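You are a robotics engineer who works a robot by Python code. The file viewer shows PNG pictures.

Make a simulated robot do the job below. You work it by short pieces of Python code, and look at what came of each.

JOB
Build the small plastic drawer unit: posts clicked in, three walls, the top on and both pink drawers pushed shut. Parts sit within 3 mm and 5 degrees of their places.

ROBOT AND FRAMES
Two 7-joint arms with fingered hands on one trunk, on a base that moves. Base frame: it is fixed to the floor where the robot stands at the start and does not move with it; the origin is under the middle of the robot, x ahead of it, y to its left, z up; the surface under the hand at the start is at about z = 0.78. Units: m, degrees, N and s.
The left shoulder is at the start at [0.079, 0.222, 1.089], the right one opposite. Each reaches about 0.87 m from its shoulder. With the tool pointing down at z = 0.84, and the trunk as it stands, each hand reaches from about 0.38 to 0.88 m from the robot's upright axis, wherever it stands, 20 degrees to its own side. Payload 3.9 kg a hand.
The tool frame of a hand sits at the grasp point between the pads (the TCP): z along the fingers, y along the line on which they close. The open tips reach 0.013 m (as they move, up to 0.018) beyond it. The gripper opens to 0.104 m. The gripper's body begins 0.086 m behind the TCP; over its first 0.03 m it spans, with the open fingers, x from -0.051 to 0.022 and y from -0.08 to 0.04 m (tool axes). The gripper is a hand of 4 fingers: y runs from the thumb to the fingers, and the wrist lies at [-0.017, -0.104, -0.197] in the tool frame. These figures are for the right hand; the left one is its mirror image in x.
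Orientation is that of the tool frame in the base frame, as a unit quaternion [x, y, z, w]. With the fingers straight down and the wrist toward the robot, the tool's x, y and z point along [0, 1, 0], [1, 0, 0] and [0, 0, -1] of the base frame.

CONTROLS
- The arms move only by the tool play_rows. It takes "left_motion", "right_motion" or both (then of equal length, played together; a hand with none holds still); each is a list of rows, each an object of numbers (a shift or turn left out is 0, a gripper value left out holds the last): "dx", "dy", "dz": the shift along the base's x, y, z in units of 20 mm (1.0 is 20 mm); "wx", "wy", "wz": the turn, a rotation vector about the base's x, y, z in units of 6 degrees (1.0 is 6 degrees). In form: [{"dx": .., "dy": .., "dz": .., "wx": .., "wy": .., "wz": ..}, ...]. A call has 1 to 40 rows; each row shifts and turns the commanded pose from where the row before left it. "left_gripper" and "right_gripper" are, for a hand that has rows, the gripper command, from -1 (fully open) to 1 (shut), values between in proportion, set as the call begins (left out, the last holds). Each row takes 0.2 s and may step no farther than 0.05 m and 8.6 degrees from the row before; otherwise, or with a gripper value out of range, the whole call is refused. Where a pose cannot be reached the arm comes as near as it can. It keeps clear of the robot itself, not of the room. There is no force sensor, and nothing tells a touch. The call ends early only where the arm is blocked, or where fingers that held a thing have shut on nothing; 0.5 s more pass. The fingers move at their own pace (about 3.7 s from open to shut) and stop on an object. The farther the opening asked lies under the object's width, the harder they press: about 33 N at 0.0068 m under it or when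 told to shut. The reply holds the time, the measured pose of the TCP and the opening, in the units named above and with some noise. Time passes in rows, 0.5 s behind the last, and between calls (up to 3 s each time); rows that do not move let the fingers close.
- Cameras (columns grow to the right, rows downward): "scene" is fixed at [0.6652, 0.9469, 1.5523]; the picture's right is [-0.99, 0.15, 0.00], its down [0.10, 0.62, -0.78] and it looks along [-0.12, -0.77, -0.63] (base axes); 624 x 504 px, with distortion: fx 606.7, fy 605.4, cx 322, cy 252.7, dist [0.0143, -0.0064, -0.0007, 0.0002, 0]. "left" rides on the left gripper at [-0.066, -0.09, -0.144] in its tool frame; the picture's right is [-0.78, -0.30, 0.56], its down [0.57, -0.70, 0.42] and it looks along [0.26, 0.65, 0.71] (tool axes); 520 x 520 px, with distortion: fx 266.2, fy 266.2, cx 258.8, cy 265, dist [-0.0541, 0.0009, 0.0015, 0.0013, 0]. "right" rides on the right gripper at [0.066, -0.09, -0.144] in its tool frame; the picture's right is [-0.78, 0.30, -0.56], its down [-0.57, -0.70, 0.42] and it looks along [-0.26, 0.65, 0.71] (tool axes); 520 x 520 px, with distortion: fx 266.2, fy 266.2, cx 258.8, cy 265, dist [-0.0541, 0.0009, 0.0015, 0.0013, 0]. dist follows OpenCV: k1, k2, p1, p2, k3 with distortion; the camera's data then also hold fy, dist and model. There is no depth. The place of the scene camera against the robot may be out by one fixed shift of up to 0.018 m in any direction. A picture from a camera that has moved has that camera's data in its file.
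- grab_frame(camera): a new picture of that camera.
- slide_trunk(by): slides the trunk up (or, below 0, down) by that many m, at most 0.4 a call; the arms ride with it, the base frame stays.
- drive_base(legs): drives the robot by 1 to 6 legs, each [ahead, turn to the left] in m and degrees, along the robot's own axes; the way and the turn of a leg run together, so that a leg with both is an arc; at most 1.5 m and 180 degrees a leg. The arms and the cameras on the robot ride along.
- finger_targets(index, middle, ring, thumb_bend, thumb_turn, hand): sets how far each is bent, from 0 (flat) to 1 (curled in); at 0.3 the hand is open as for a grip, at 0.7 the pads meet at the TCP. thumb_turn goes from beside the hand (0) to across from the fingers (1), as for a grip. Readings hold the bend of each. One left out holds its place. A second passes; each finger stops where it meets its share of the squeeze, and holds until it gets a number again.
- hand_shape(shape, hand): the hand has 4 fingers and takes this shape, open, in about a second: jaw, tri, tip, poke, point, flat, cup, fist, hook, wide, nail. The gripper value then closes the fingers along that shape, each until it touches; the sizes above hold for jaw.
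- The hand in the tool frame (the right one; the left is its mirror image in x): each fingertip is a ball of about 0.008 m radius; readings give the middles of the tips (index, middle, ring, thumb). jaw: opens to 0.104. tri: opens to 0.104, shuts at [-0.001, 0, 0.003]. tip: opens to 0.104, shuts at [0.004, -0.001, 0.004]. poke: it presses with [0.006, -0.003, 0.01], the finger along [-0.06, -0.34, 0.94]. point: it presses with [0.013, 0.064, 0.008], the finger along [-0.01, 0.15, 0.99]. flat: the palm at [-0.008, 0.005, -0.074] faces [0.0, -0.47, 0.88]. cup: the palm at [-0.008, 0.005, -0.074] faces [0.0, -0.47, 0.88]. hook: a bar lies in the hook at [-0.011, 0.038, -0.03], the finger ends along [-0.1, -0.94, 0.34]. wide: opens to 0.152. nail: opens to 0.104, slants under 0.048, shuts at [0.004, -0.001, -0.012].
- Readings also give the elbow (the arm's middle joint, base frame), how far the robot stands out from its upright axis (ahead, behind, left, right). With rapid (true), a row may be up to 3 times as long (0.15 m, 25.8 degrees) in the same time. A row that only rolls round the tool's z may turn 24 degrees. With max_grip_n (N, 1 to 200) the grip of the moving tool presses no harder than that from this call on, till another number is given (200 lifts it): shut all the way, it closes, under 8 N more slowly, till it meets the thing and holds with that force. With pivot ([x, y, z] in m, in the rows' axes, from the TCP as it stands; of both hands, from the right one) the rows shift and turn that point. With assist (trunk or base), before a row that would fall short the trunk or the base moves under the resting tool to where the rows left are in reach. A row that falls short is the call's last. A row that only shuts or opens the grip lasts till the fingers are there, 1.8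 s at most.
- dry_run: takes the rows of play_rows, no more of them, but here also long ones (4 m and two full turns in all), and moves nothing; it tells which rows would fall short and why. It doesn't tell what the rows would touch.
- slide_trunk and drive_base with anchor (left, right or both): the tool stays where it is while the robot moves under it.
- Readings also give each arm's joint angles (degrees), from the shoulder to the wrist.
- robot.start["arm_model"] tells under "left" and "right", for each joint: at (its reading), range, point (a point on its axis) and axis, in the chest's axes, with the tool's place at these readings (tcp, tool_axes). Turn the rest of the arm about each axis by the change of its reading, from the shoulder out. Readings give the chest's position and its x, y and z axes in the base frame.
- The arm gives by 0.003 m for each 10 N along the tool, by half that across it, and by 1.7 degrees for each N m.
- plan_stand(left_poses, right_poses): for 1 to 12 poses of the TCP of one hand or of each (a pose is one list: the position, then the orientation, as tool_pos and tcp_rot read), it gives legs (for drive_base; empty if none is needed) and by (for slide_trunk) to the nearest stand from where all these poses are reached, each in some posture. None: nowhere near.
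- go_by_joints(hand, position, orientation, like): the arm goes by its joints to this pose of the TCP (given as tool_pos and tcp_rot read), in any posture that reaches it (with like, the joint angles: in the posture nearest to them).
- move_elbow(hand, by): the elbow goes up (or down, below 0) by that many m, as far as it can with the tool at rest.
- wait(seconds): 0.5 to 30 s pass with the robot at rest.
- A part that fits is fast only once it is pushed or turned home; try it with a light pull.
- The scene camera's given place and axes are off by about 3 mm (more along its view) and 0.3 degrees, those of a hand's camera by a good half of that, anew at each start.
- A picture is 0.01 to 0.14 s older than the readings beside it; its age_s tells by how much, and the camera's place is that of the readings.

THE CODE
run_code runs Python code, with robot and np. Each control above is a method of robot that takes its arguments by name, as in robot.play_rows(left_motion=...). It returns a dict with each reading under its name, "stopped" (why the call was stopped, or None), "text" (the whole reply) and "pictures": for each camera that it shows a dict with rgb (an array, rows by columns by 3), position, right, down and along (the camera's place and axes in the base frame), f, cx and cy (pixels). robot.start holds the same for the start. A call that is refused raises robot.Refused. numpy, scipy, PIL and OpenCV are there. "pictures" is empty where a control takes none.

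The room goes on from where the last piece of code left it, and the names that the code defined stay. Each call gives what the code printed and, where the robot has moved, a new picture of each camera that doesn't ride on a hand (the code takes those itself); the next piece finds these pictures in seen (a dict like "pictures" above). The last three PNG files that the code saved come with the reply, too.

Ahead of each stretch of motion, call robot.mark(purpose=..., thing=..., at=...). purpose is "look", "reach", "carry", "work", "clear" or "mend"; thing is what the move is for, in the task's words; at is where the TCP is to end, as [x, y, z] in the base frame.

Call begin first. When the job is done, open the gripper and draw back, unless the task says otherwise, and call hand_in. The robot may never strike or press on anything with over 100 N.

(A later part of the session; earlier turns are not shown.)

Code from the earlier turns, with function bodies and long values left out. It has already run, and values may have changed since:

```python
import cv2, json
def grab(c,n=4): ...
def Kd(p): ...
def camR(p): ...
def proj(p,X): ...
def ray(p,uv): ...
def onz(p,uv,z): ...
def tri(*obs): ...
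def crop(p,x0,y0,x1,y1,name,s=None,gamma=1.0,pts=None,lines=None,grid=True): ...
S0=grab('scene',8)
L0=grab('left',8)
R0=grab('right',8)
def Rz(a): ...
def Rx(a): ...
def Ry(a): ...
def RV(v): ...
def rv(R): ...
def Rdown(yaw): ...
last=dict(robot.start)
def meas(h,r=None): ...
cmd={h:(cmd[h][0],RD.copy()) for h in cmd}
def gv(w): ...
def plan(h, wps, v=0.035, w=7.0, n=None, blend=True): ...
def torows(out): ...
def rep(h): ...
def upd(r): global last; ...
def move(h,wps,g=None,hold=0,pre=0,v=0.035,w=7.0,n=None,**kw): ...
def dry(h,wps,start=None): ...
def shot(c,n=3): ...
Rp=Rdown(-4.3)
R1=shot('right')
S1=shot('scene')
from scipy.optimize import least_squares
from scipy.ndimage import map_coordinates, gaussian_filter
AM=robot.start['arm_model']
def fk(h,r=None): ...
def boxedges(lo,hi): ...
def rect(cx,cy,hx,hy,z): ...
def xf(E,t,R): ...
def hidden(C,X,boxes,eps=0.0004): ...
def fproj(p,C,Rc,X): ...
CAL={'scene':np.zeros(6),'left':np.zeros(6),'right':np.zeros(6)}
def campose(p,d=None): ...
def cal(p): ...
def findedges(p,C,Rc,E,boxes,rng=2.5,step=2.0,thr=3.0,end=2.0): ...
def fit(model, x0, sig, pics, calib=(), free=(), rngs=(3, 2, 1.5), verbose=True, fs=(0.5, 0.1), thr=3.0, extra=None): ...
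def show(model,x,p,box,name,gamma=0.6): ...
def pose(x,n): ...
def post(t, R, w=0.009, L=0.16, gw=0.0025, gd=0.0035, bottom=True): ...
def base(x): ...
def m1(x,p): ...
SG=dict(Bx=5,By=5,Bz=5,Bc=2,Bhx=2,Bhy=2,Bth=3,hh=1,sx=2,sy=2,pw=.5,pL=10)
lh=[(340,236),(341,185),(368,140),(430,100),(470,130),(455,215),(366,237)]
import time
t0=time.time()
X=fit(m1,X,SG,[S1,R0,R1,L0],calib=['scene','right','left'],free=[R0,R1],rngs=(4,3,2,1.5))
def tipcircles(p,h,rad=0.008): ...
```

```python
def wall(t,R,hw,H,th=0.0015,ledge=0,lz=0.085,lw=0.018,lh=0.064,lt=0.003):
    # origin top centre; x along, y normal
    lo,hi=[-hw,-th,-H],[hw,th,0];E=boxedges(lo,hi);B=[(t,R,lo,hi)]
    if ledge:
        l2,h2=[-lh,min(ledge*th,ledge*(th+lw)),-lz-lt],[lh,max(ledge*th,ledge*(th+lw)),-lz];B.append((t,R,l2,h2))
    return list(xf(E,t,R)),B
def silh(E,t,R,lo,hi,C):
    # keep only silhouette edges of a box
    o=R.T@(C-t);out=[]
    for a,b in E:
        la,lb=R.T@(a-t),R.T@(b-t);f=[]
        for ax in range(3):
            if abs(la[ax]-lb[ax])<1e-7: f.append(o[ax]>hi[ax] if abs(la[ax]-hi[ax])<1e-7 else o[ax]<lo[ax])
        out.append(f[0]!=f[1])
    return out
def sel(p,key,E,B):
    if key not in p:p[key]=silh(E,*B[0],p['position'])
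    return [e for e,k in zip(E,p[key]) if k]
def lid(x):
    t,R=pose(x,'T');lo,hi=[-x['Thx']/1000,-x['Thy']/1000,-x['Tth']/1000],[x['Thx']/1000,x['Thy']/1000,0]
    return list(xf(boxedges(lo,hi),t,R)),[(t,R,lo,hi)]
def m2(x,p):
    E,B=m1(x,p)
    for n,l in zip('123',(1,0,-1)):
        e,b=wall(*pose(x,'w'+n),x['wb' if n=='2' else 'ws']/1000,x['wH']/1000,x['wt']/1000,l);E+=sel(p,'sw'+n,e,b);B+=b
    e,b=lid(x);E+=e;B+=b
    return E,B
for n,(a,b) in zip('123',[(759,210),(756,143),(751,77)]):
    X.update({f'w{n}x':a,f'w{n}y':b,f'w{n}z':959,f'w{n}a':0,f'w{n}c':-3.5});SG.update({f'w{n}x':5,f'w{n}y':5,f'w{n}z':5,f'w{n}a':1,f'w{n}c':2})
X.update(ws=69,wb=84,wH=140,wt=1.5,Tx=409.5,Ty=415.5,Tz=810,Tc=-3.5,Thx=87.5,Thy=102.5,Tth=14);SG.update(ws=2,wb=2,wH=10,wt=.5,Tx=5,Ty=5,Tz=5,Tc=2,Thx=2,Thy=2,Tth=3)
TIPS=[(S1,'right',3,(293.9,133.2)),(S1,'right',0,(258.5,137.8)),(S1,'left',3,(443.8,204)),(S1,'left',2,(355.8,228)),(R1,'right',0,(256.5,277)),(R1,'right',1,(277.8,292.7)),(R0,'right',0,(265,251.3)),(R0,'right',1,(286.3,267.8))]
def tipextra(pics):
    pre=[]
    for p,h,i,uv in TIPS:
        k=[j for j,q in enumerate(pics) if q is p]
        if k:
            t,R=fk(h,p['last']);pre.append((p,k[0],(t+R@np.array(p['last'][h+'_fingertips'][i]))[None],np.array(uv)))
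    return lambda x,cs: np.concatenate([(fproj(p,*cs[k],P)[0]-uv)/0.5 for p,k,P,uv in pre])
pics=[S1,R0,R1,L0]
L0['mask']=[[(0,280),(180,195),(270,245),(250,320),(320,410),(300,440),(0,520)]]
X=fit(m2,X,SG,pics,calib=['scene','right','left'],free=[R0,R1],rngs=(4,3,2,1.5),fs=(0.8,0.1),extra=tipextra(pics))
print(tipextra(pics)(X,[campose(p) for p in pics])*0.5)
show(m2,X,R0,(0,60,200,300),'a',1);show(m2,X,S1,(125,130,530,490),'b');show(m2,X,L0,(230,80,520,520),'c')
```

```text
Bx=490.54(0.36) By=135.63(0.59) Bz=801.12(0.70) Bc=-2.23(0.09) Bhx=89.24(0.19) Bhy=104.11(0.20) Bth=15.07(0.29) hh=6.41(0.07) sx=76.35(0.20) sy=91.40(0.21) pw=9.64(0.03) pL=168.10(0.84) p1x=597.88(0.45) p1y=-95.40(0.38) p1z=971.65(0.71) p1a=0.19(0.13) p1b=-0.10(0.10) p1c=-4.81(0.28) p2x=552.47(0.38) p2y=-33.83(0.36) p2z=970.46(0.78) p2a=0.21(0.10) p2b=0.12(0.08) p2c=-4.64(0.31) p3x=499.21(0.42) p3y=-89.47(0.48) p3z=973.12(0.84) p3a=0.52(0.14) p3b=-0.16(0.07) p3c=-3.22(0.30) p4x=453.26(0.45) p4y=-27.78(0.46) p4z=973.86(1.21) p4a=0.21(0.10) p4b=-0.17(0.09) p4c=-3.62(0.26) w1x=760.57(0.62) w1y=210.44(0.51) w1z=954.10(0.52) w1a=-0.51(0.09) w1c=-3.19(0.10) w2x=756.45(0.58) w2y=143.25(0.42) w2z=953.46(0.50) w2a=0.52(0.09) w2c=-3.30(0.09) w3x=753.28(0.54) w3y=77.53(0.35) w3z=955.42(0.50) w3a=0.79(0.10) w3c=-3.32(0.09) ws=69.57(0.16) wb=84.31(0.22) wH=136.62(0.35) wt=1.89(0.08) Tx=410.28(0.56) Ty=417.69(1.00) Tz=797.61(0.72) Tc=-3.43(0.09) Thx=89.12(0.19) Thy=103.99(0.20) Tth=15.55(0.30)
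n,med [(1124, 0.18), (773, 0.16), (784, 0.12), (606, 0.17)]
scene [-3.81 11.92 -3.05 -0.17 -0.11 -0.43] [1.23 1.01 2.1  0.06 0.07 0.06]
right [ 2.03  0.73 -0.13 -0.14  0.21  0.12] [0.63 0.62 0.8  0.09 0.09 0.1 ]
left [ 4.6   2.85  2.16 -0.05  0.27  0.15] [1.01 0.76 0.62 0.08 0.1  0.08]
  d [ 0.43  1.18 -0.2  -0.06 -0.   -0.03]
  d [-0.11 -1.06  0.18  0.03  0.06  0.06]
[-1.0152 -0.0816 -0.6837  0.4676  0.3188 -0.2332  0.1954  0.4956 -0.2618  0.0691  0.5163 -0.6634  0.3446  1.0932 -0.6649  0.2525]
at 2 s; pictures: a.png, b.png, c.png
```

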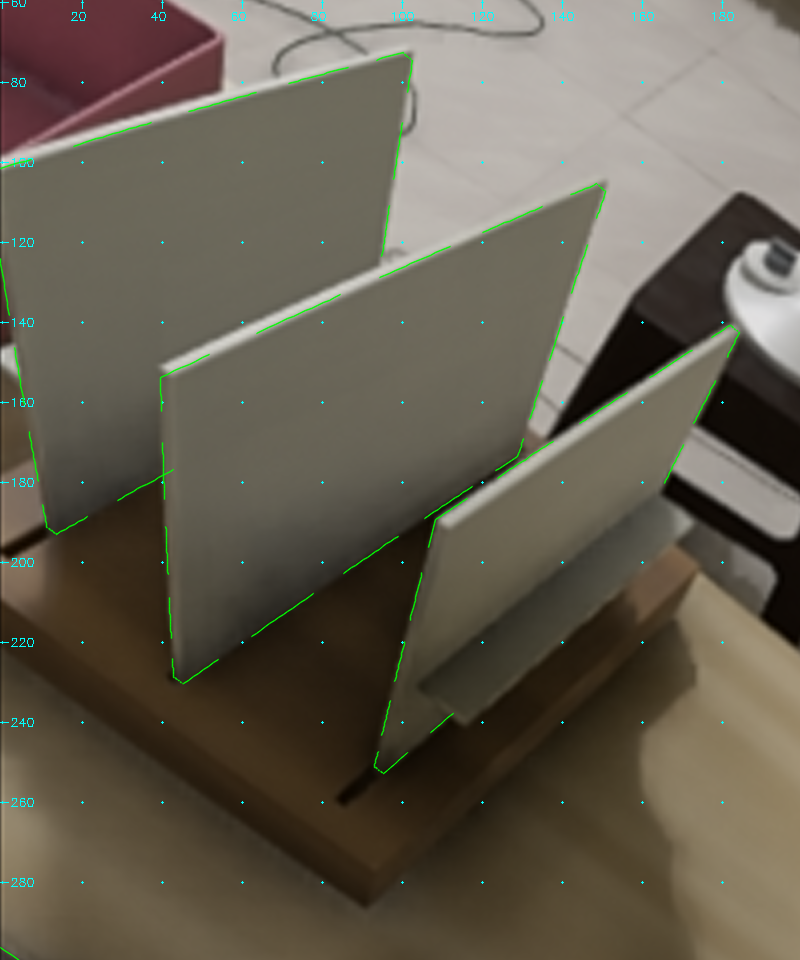

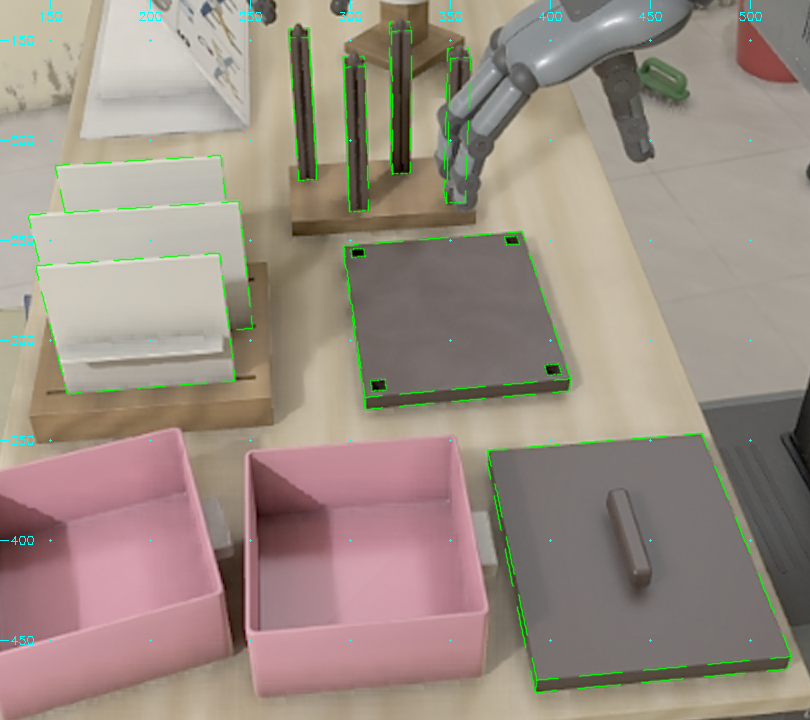

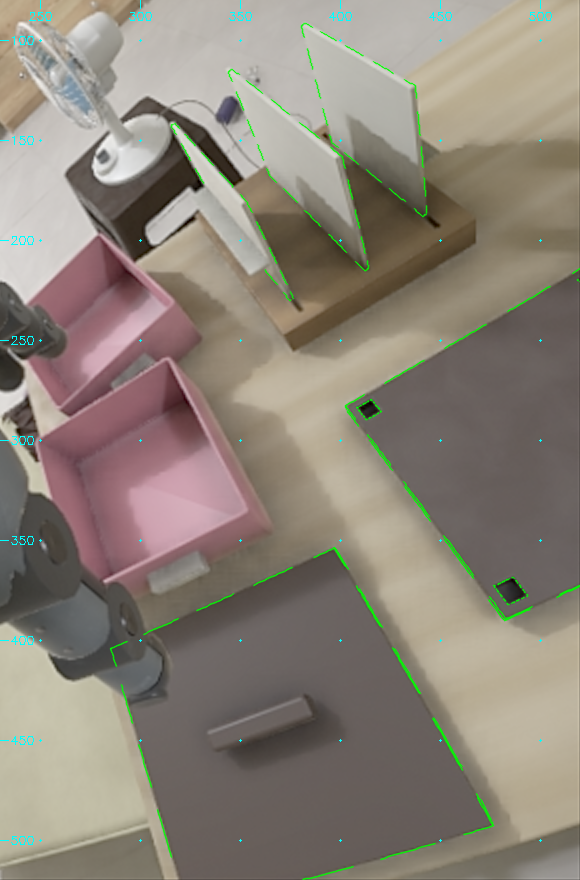

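```python
Rp=Rdown(-4.6)
robot.mark(purpose='reach',thing='first post',at=[0.5975,-0.094,0.946])
r=move('right',[([0.5975,-0.0935,0.948],Rp)],g=gv(0.036),v=0.015)
print(fk('right')[0],r['right_fingertips'])
R2=shot('right');S2=shot('scene')
crop(cal(R2),0,200,400,520,'a',gamma=0.6,lines=tipcircles(R2,'right'))
crop(cal(S2),220,100,320,200,'b',gamma=0.7,lines=tipcircles(S2,'right'))
show(m1,X,R2,(0,250,320,520),'c')
```

```text
right t 3.5 pos [ 0.5974 -0.0933  0.9459] err mm [-0.1  0.2 -2.1] rot err [ 0.01  0.16 -0.02] open 0.0351 bend [0.57, 0.56, 0.56, 0.57, 1.0] stopped None
[ 0.5978 -0.094   0.9454] [[0.0096, 0.0256, 0.0043], [-0.0113, 0.026, 0.0035], [-0.032, 0.0264, 0.0011], [0.0002, -0.0258, 0.0034]]
at 3 s; pictures: scene, a.png, b.png, c.png
```

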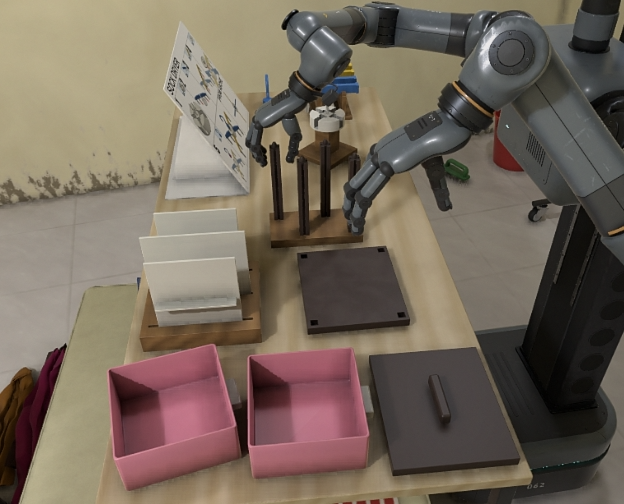

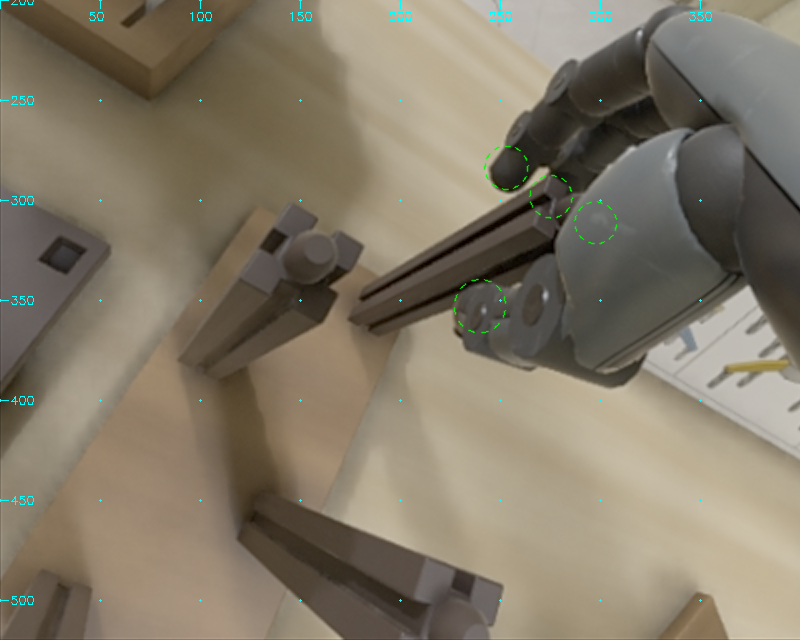

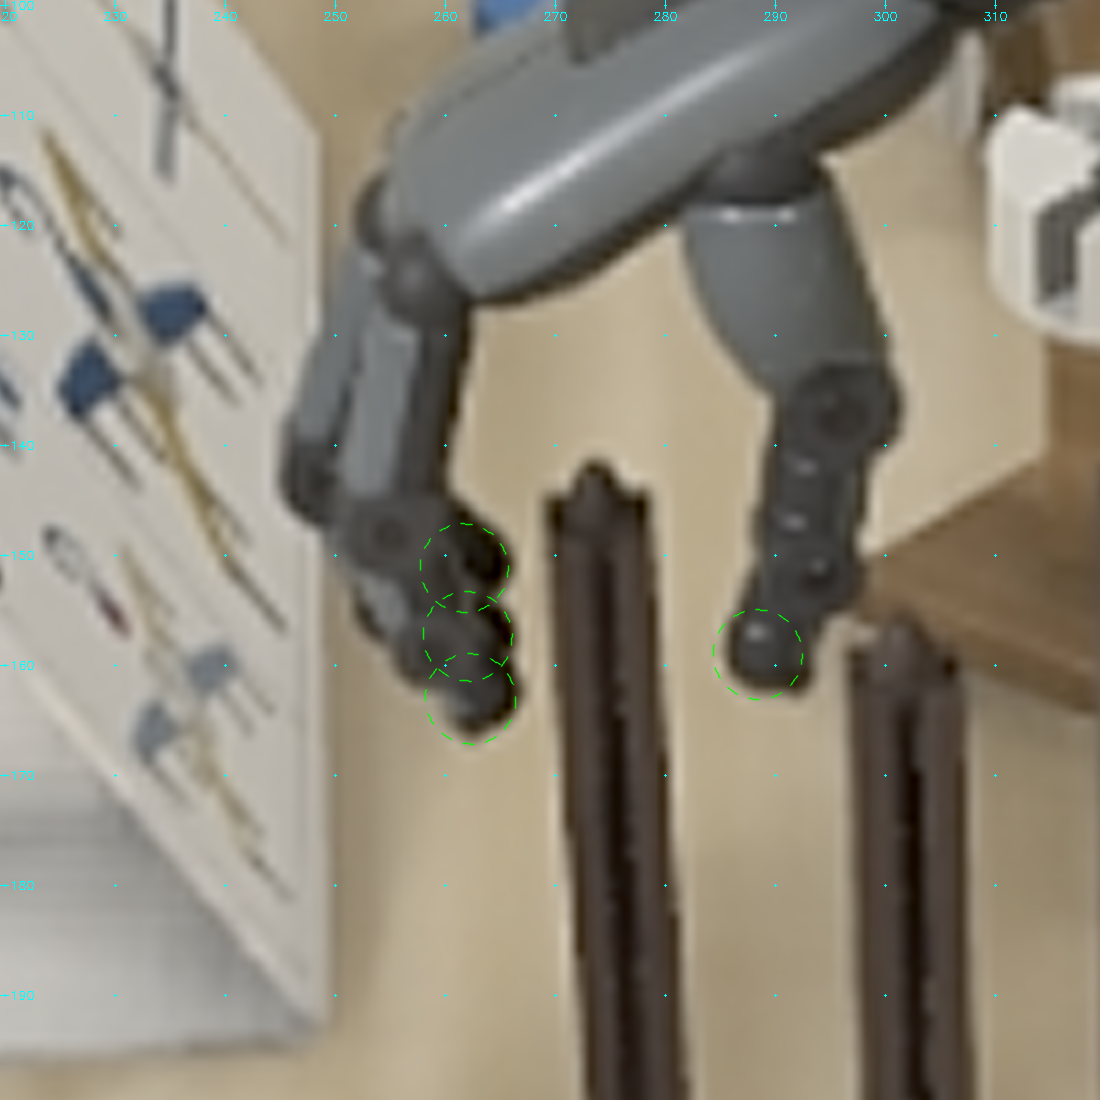

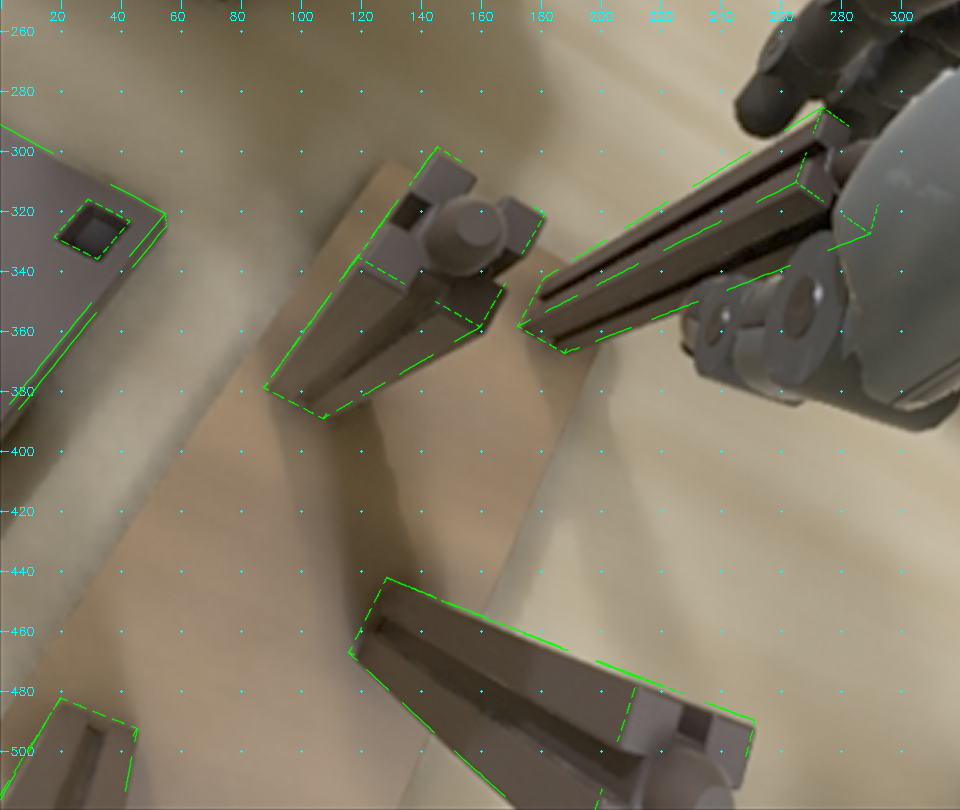

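```python
cmd['right']=(cmd['right'][0]+[0.0002,-0.0007,-0.0024],Rz(0.1)@cmd['right'][1])
print(fk('left')[0],cmd['left'][0])
MNT={'right':(np.array([0.066,-0.09,-0.144]),None),'left':(np.array([-0.066,-0.09,-0.144]),None)}
Rm=np.mean([camR(p)@fk('right',p['last'])[1] for p in (R0,R1,R2)],0);u,s_,vt=np.linalg.svd(Rm);Rm=u@vt
Rl=Rm*np.array([[1,-1,-1],[-1,1,1],[-1,1,1]]);print(Rm,Rl)
MNT={'right':(MNT['right'][0],Rm),'left':(MNT['left'][0],Rl)}
for p in [R2]:
    t,R=fk(p['cam'],p['last']);print(R.T@(p['position']-t),(camR(p)@R).ravel())
def remount(p,tool=None):
    h=p['cam'];t,R=tool or fk(h,p['last']);p.setdefault('given',(p['position'].copy(),camR(p)))
    p['position']=t+R@MNT[h][0];p['right'],p['down'],p['along']=MNT[h][1]@R.T;p.pop('R0',None);p.pop('d',None);p['tool']=(t,R)
for p in (R0,R1,R2,L0):remount(p)
R2['mask']=[[(224,345),(260,335),(278,320),(284,295),(300,250),(520,200),(520,520),(300,420),(226,375)]]
TIPS+=[(R2,'right',0,(254.3,285.3))]
pics=[S1,R0,R1,R2,L0]
CAL['right'][:]=0
X=fit(m2,X,SG,pics,calib=['scene','right','left'],free=[R0,R1,R2],rngs=(4,3,2,1.5),fs=(0.3,0.05),extra=tipextra(pics))
print(tipextra(pics)(X,[campose(p) for p in pics])*0.5)
show(m1,X,R2,(0,250,320,520),'c')
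```

```text
[0.4807 0.355  1.1173] [0.4804 0.3551 1.1174]
[[-0.7763  0.2956 -0.5568]
 [-0.572  -0.7017  0.4249]
 [-0.2651  0.6483  0.7138]] [[-0.7763 -0.2956  0.5568]
 [ 0.572  -0.7017  0.4249]
 [ 0.2651  0.6483  0.7138]]
[ 0.0679 -0.0915 -0.1439] [-0.7759  0.2957 -0.5572 -0.5722 -0.7019  0.4243 -0.2656  0.648   0.7138]
Bx=491.05(0.34) By=135.55(0.53) Bz=799.77(0.67) Bc=-2.16(0.09) Bhx=89.54(0.18) Bhy=104.22(0.19) Bth=15.35(0.28) hh=6.47(0.06) sx=76.64(0.18) sy=91.49(0.19) pw=9.73(0.02) pL=167.90(0.70) p1x=598.98(0.43) p1y=-96.36(0.35) p1z=969.64(0.61) p1a=0.31(0.11) p1b=-0.16(0.09) p1c=-4.71(0.22) p2x=553.12(0.36) p2y=-34.19(0.33) p2z=968.36(0.60) p2a=0.13(0.08) p2b=-0.02(0.07) p2c=-5.25(0.22) p3x=499.55(0.39) p3y=-90.49(0.42) p3z=970.25(0.61) p3a=0.46(0.11) p3b=-0.24(0.06) p3c=-3.27(0.16) p4x=454.78(0.41) p4y=-26.97(0.44) p4z=978.24(1.13) p4a=-0.15(0.09) p4b=-0.16(0.08) p4c=-0.72(0.30) w1x=761.80(0.59) w1y=210.84(0.46) w1z=953.37(0.50) w1a=-0.49(0.09) w1c=-3.07(0.10) w2x=757.91(0.55) w2y=144.07(0.39) w2z=953.75(0.49) w2a=0.20(0.08) w2c=-3.23(0.09) w3x=754.52(0.51) w3y=77.58(0.31) w3z=954.74(0.48) w3a=0.78(0.08) w3c=-3.26(0.09) ws=69.67(0.16) wb=84.51(0.20) wH=136.90(0.32) wt=2.06(0.07) Tx=410.05(0.55) Ty=418.17(0.93) Tz=796.11(0.70) Tc=-3.35(0.09) Thx=89.45(0.18) Thy=104.32(0.20) Tth=15.66(0.30)
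n,med [(1122, 0.17), (765, 0.17), (758, 0.14), (751, 0.12), (604, 0.14)]
scene [-3.26 11.06 -6.04 -0.08 -0.04 -0.41] [1.19 0.99 1.96 0.06 0.06 0.06]
right [-0.64  0.59 -0.32 -0.26  0.18  0.1 ] [0.33 0.33 0.62 0.07 0.07 0.08]
left [ 2.67  2.68  1.35 -0.1   0.25  0.23] [0.98 0.74 0.59 0.08 0.09 0.07]
  d [ 0.21  0.37  0.13 -0.05 -0.01 -0.05]
  d [-0.21 -0.03 -0.15 -0.01  0.01  0.06]
  d [-0.02 -0.33  0.01  0.04  0.01 -0.01]
[-0.514  -0.3134 -0.0995  0.228   0.1448 -0.2761  0.2858  0.3849 -0.3054 -0.0431  0.5451 -0.7249  0.2969  1.1116 -0.6977  0.3008 -0.0246 -0.4436]
at 3 s; pictures: c.png
```

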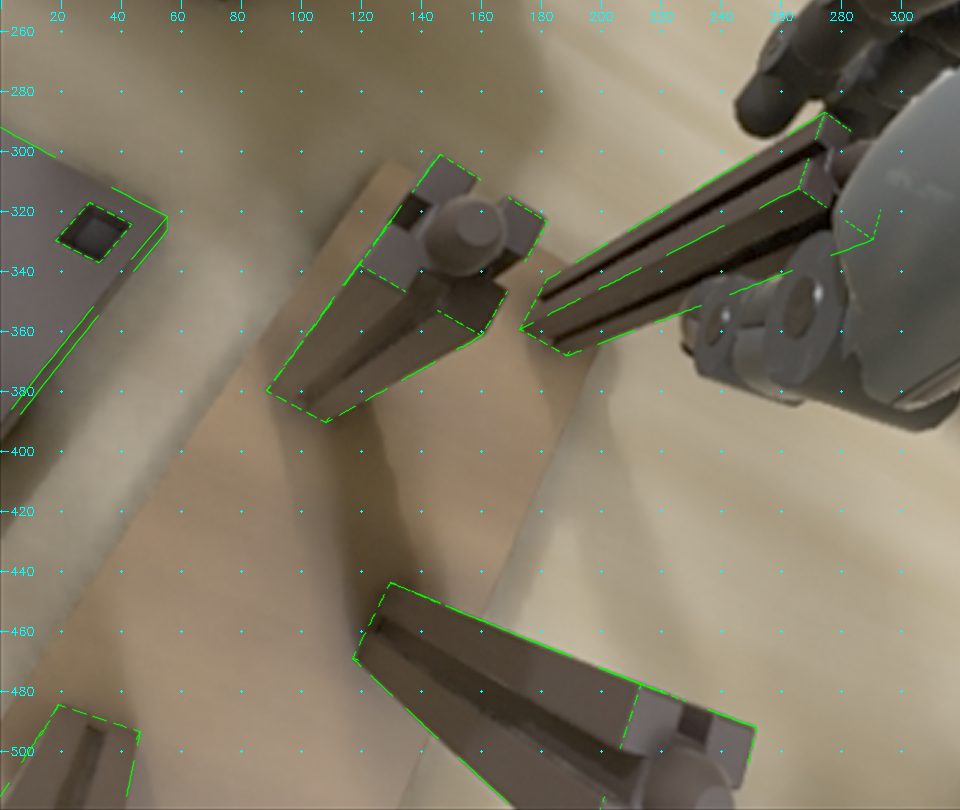

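```python
def shot(c,n=3):
    p=grab(c,n);p['cam']=c;p['last']=dict(last)
    if c!='scene': p['cmd']=cmd[c];remount(p)
    return p
r=move('right',[([0.5993,-0.0957,0.9445],Rp)],g=1,n=1,hold=6)
print(fk('right')[0],r['right_fingertips'])
R3=shot('right');S3=shot('scene')
crop(cal(S3),220,100,340,240,'b',gamma=0.7,lines=tipcircles(S3,'right'))
show(m1,X,R3,(130,230,350,420),'c')
```

```text
right t 5.2 pos [ 0.5996 -0.0953  0.9446] err mm [0.3 0.4 0.1] rot err [ 0.    0.   -0.02] open 0.0113 bend [0.64, 0.64, 0.69, 0.65, 1.0] stopped None
[ 0.5997 -0.0955  0.945 ] [[0.0084, 0.0161, 0.0039], [-0.0113, 0.0148, 0.0051], [-0.0304, 0.0079, 0.0013], [0.0002, -0.0132, 0.0017]]
at 5 s; pictures: scene, b.png, c.png
```

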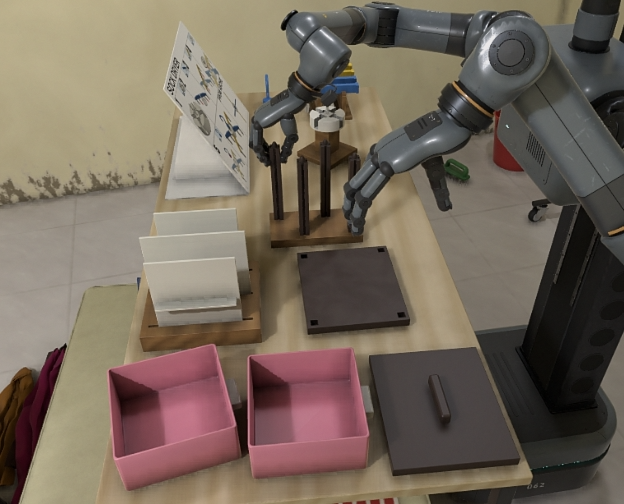

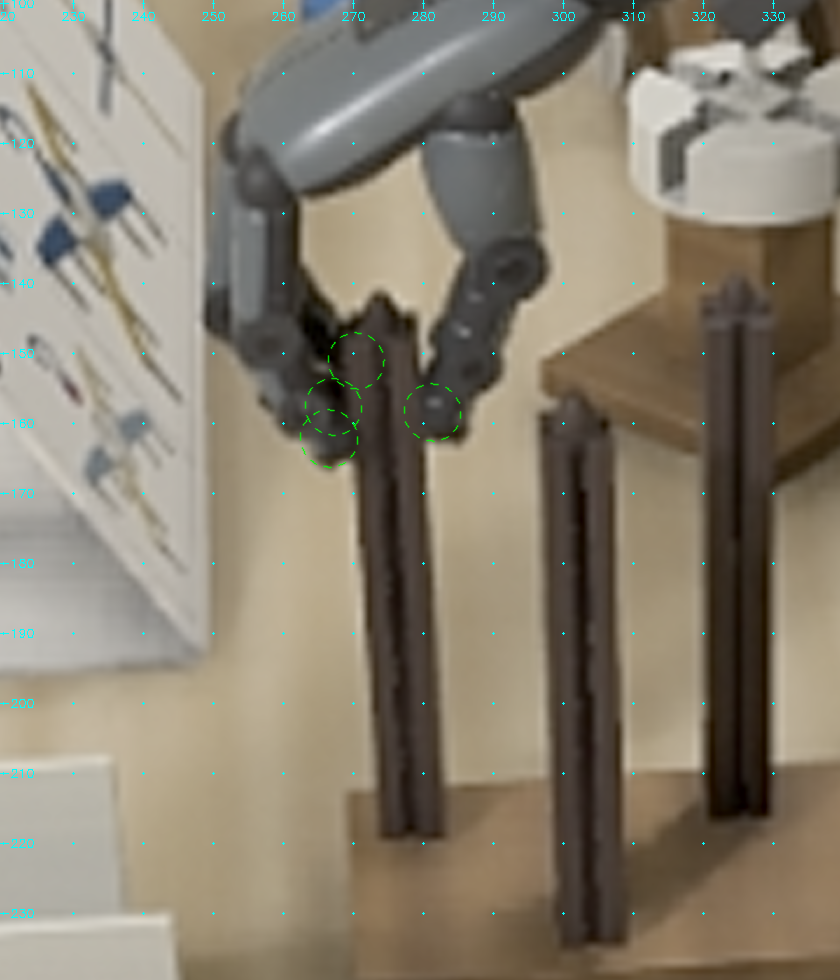

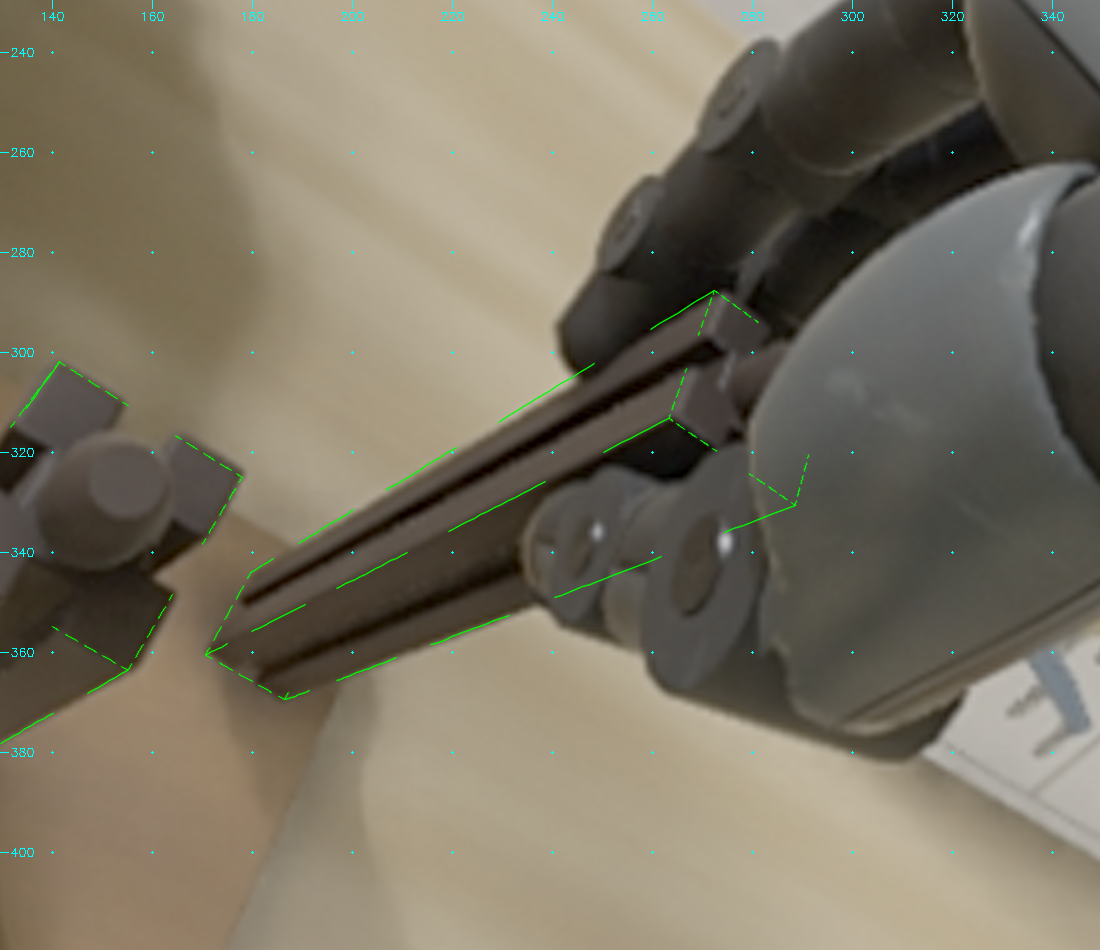

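```python
def hole(X,sx,sy):
    t,R=pose(X,'B');return t+R@np.array([sx*X['sx'],sy*X['sy'],0])/1000
h=hole(X,1,1);print(h)
Rb=Rdown(-2.1)
robot.mark(purpose='carry',thing='first post',at=[h[0],h[1],0.943])
r=move('right',[([0.5993,-0.0957,0.98],Rp),([0.597,-0.06,0.99],Rp),([h[0]+0.003,h[1]-0.03,0.985],Rb),([h[0],h[1]+0.001,0.972],Rb)],v=[0.015,0.03,0.04,0.02])
print(fk('right')[0],r['right_fingertips'],r['left_tool_pos'])
R4=shot('right');S4=shot('scene');L4=shot('left')
crop(cal(S4),270,220,370,345,'a',gamma=0.6)
crop(cal(L4),330,150,520,320,'b',gamma=0.6)
show(lambda x,p:base(x),X,R4,(120,270,300,420),'c')
```

```text
[0.5711 0.2241 0.7998]
right t 8.4 pos [0.5725 0.2262 0.9725] err mm [1.4 1.1 0.5] rot err [-0.08 -0.08 -0.33] open 0.0105 bend [0.69, 0.64, 0.7, 0.66, 1.0] stopped None
[0.5708 0.2244 0.9719] [[0.0079, 0.011, 0.003], [-0.0113, 0.0148, 0.0051], [-0.0304, 0.0079, 0.0013], [0.0, -0.0116, 0.0022]] [0.4806, 0.3553, 1.1172]
at 8 s; pictures: scene, a.png, b.png, c.png
```

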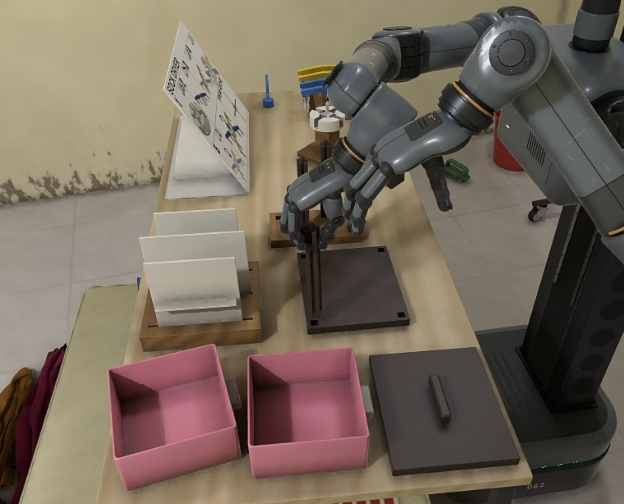

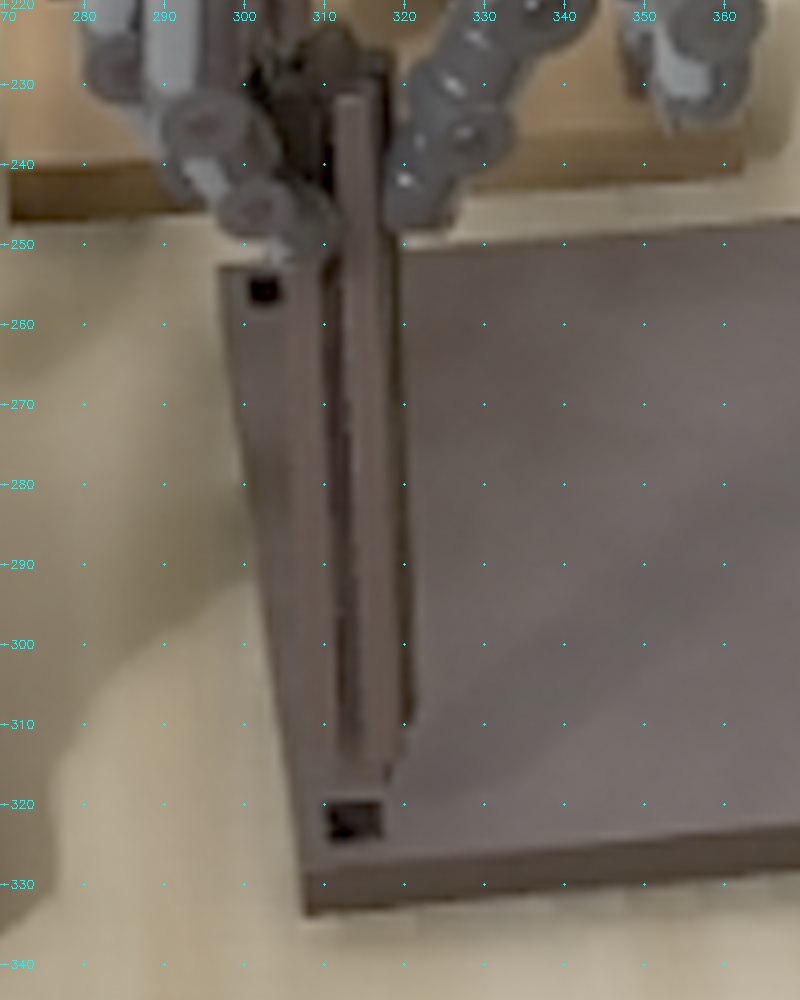

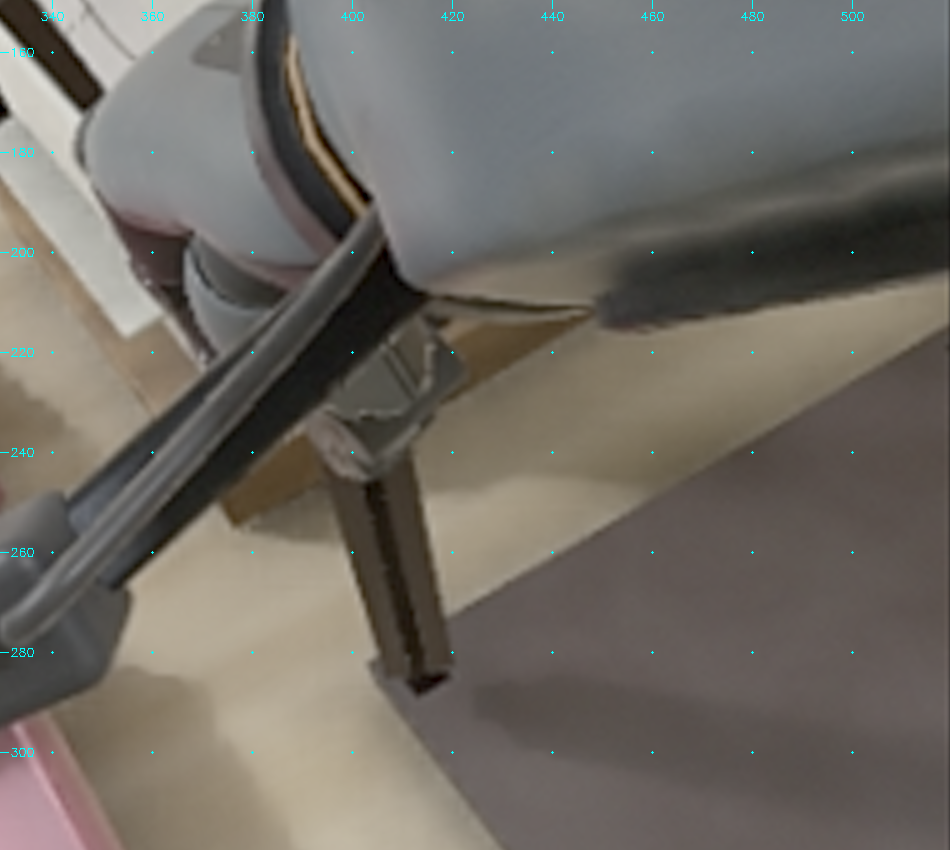

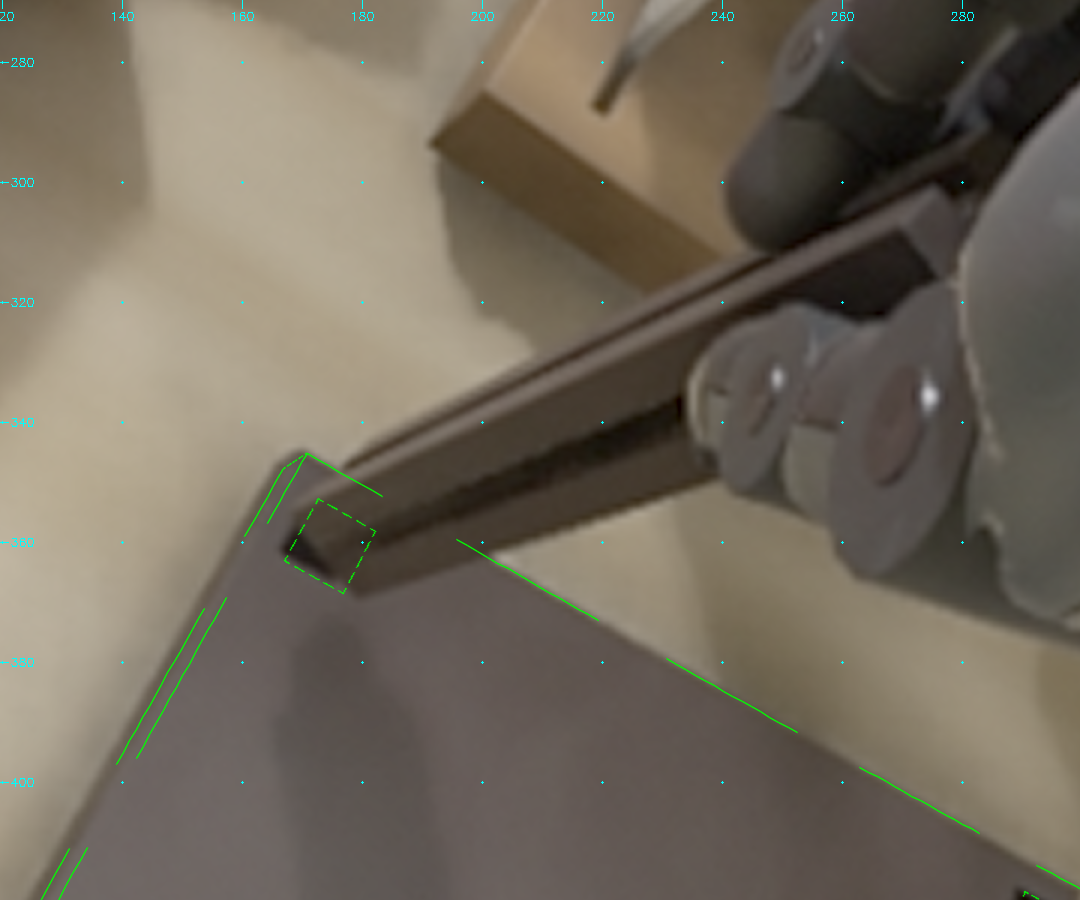

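```python
THUMB=[(230,325),(250,316),(276,312),(282,290),(300,262),(322,205),(520,200),(520,520),(420,520),(330,420),(258,372),(232,350)]
R4['mask']=[THUMB,[(236,290),(260,250),(320,200),(300,262),(270,296),(250,315),(238,312)]]
S4['mask']=[[(270,150),(380,150),(380,245),(327,251),(310,255),(290,252)]]
L4['mask']=L0['mask']+[[(280,320),(360,280),(392,246),(415,248),(430,222),(520,208),(520,0),(280,0)]]
def heldm(x,p):
    E,B=base(x)
    if p.get('held'):
        e,b=post(*pose(x,'h'),w=x['pw']/1000,L=x['pL']/1000,bottom=False);E+=e;B+=b
    return E,B
for p in (R4,S4,L4):p['held']=1
X.update(hx=573,hy=218.5,hz=997,ha=1,hb=0,hc=-26)
HS=dict(hx=4,hy=4,hz=1.5,ha=3,hb=3,hc=8)
Y=fit(heldm,X,HS,[R4,S4,L4],free=[R4],rngs=(5,3,2,1.5),fs=(1,0.15))
show(heldm,Y,S4,(270,220,370,345),'a');show(heldm,Y,L4,(370,220,460,310),'b');show(heldm,Y,R4,(120,270,300,420),'c')
```

```text
hx=577.21(0.37) hy=213.17(0.41) hz=996.90(1.50) ha=3.01(0.19) hb=1.43(0.20) hc=-27.33(0.31)
n,med [(233, 0.14), (294, 0.18), (205, 0.26)]
  d [-0.32 -1.55  1.14  0.42 -0.22  0.24]
at 8 s; pictures: a.png, b.png, c.png
```

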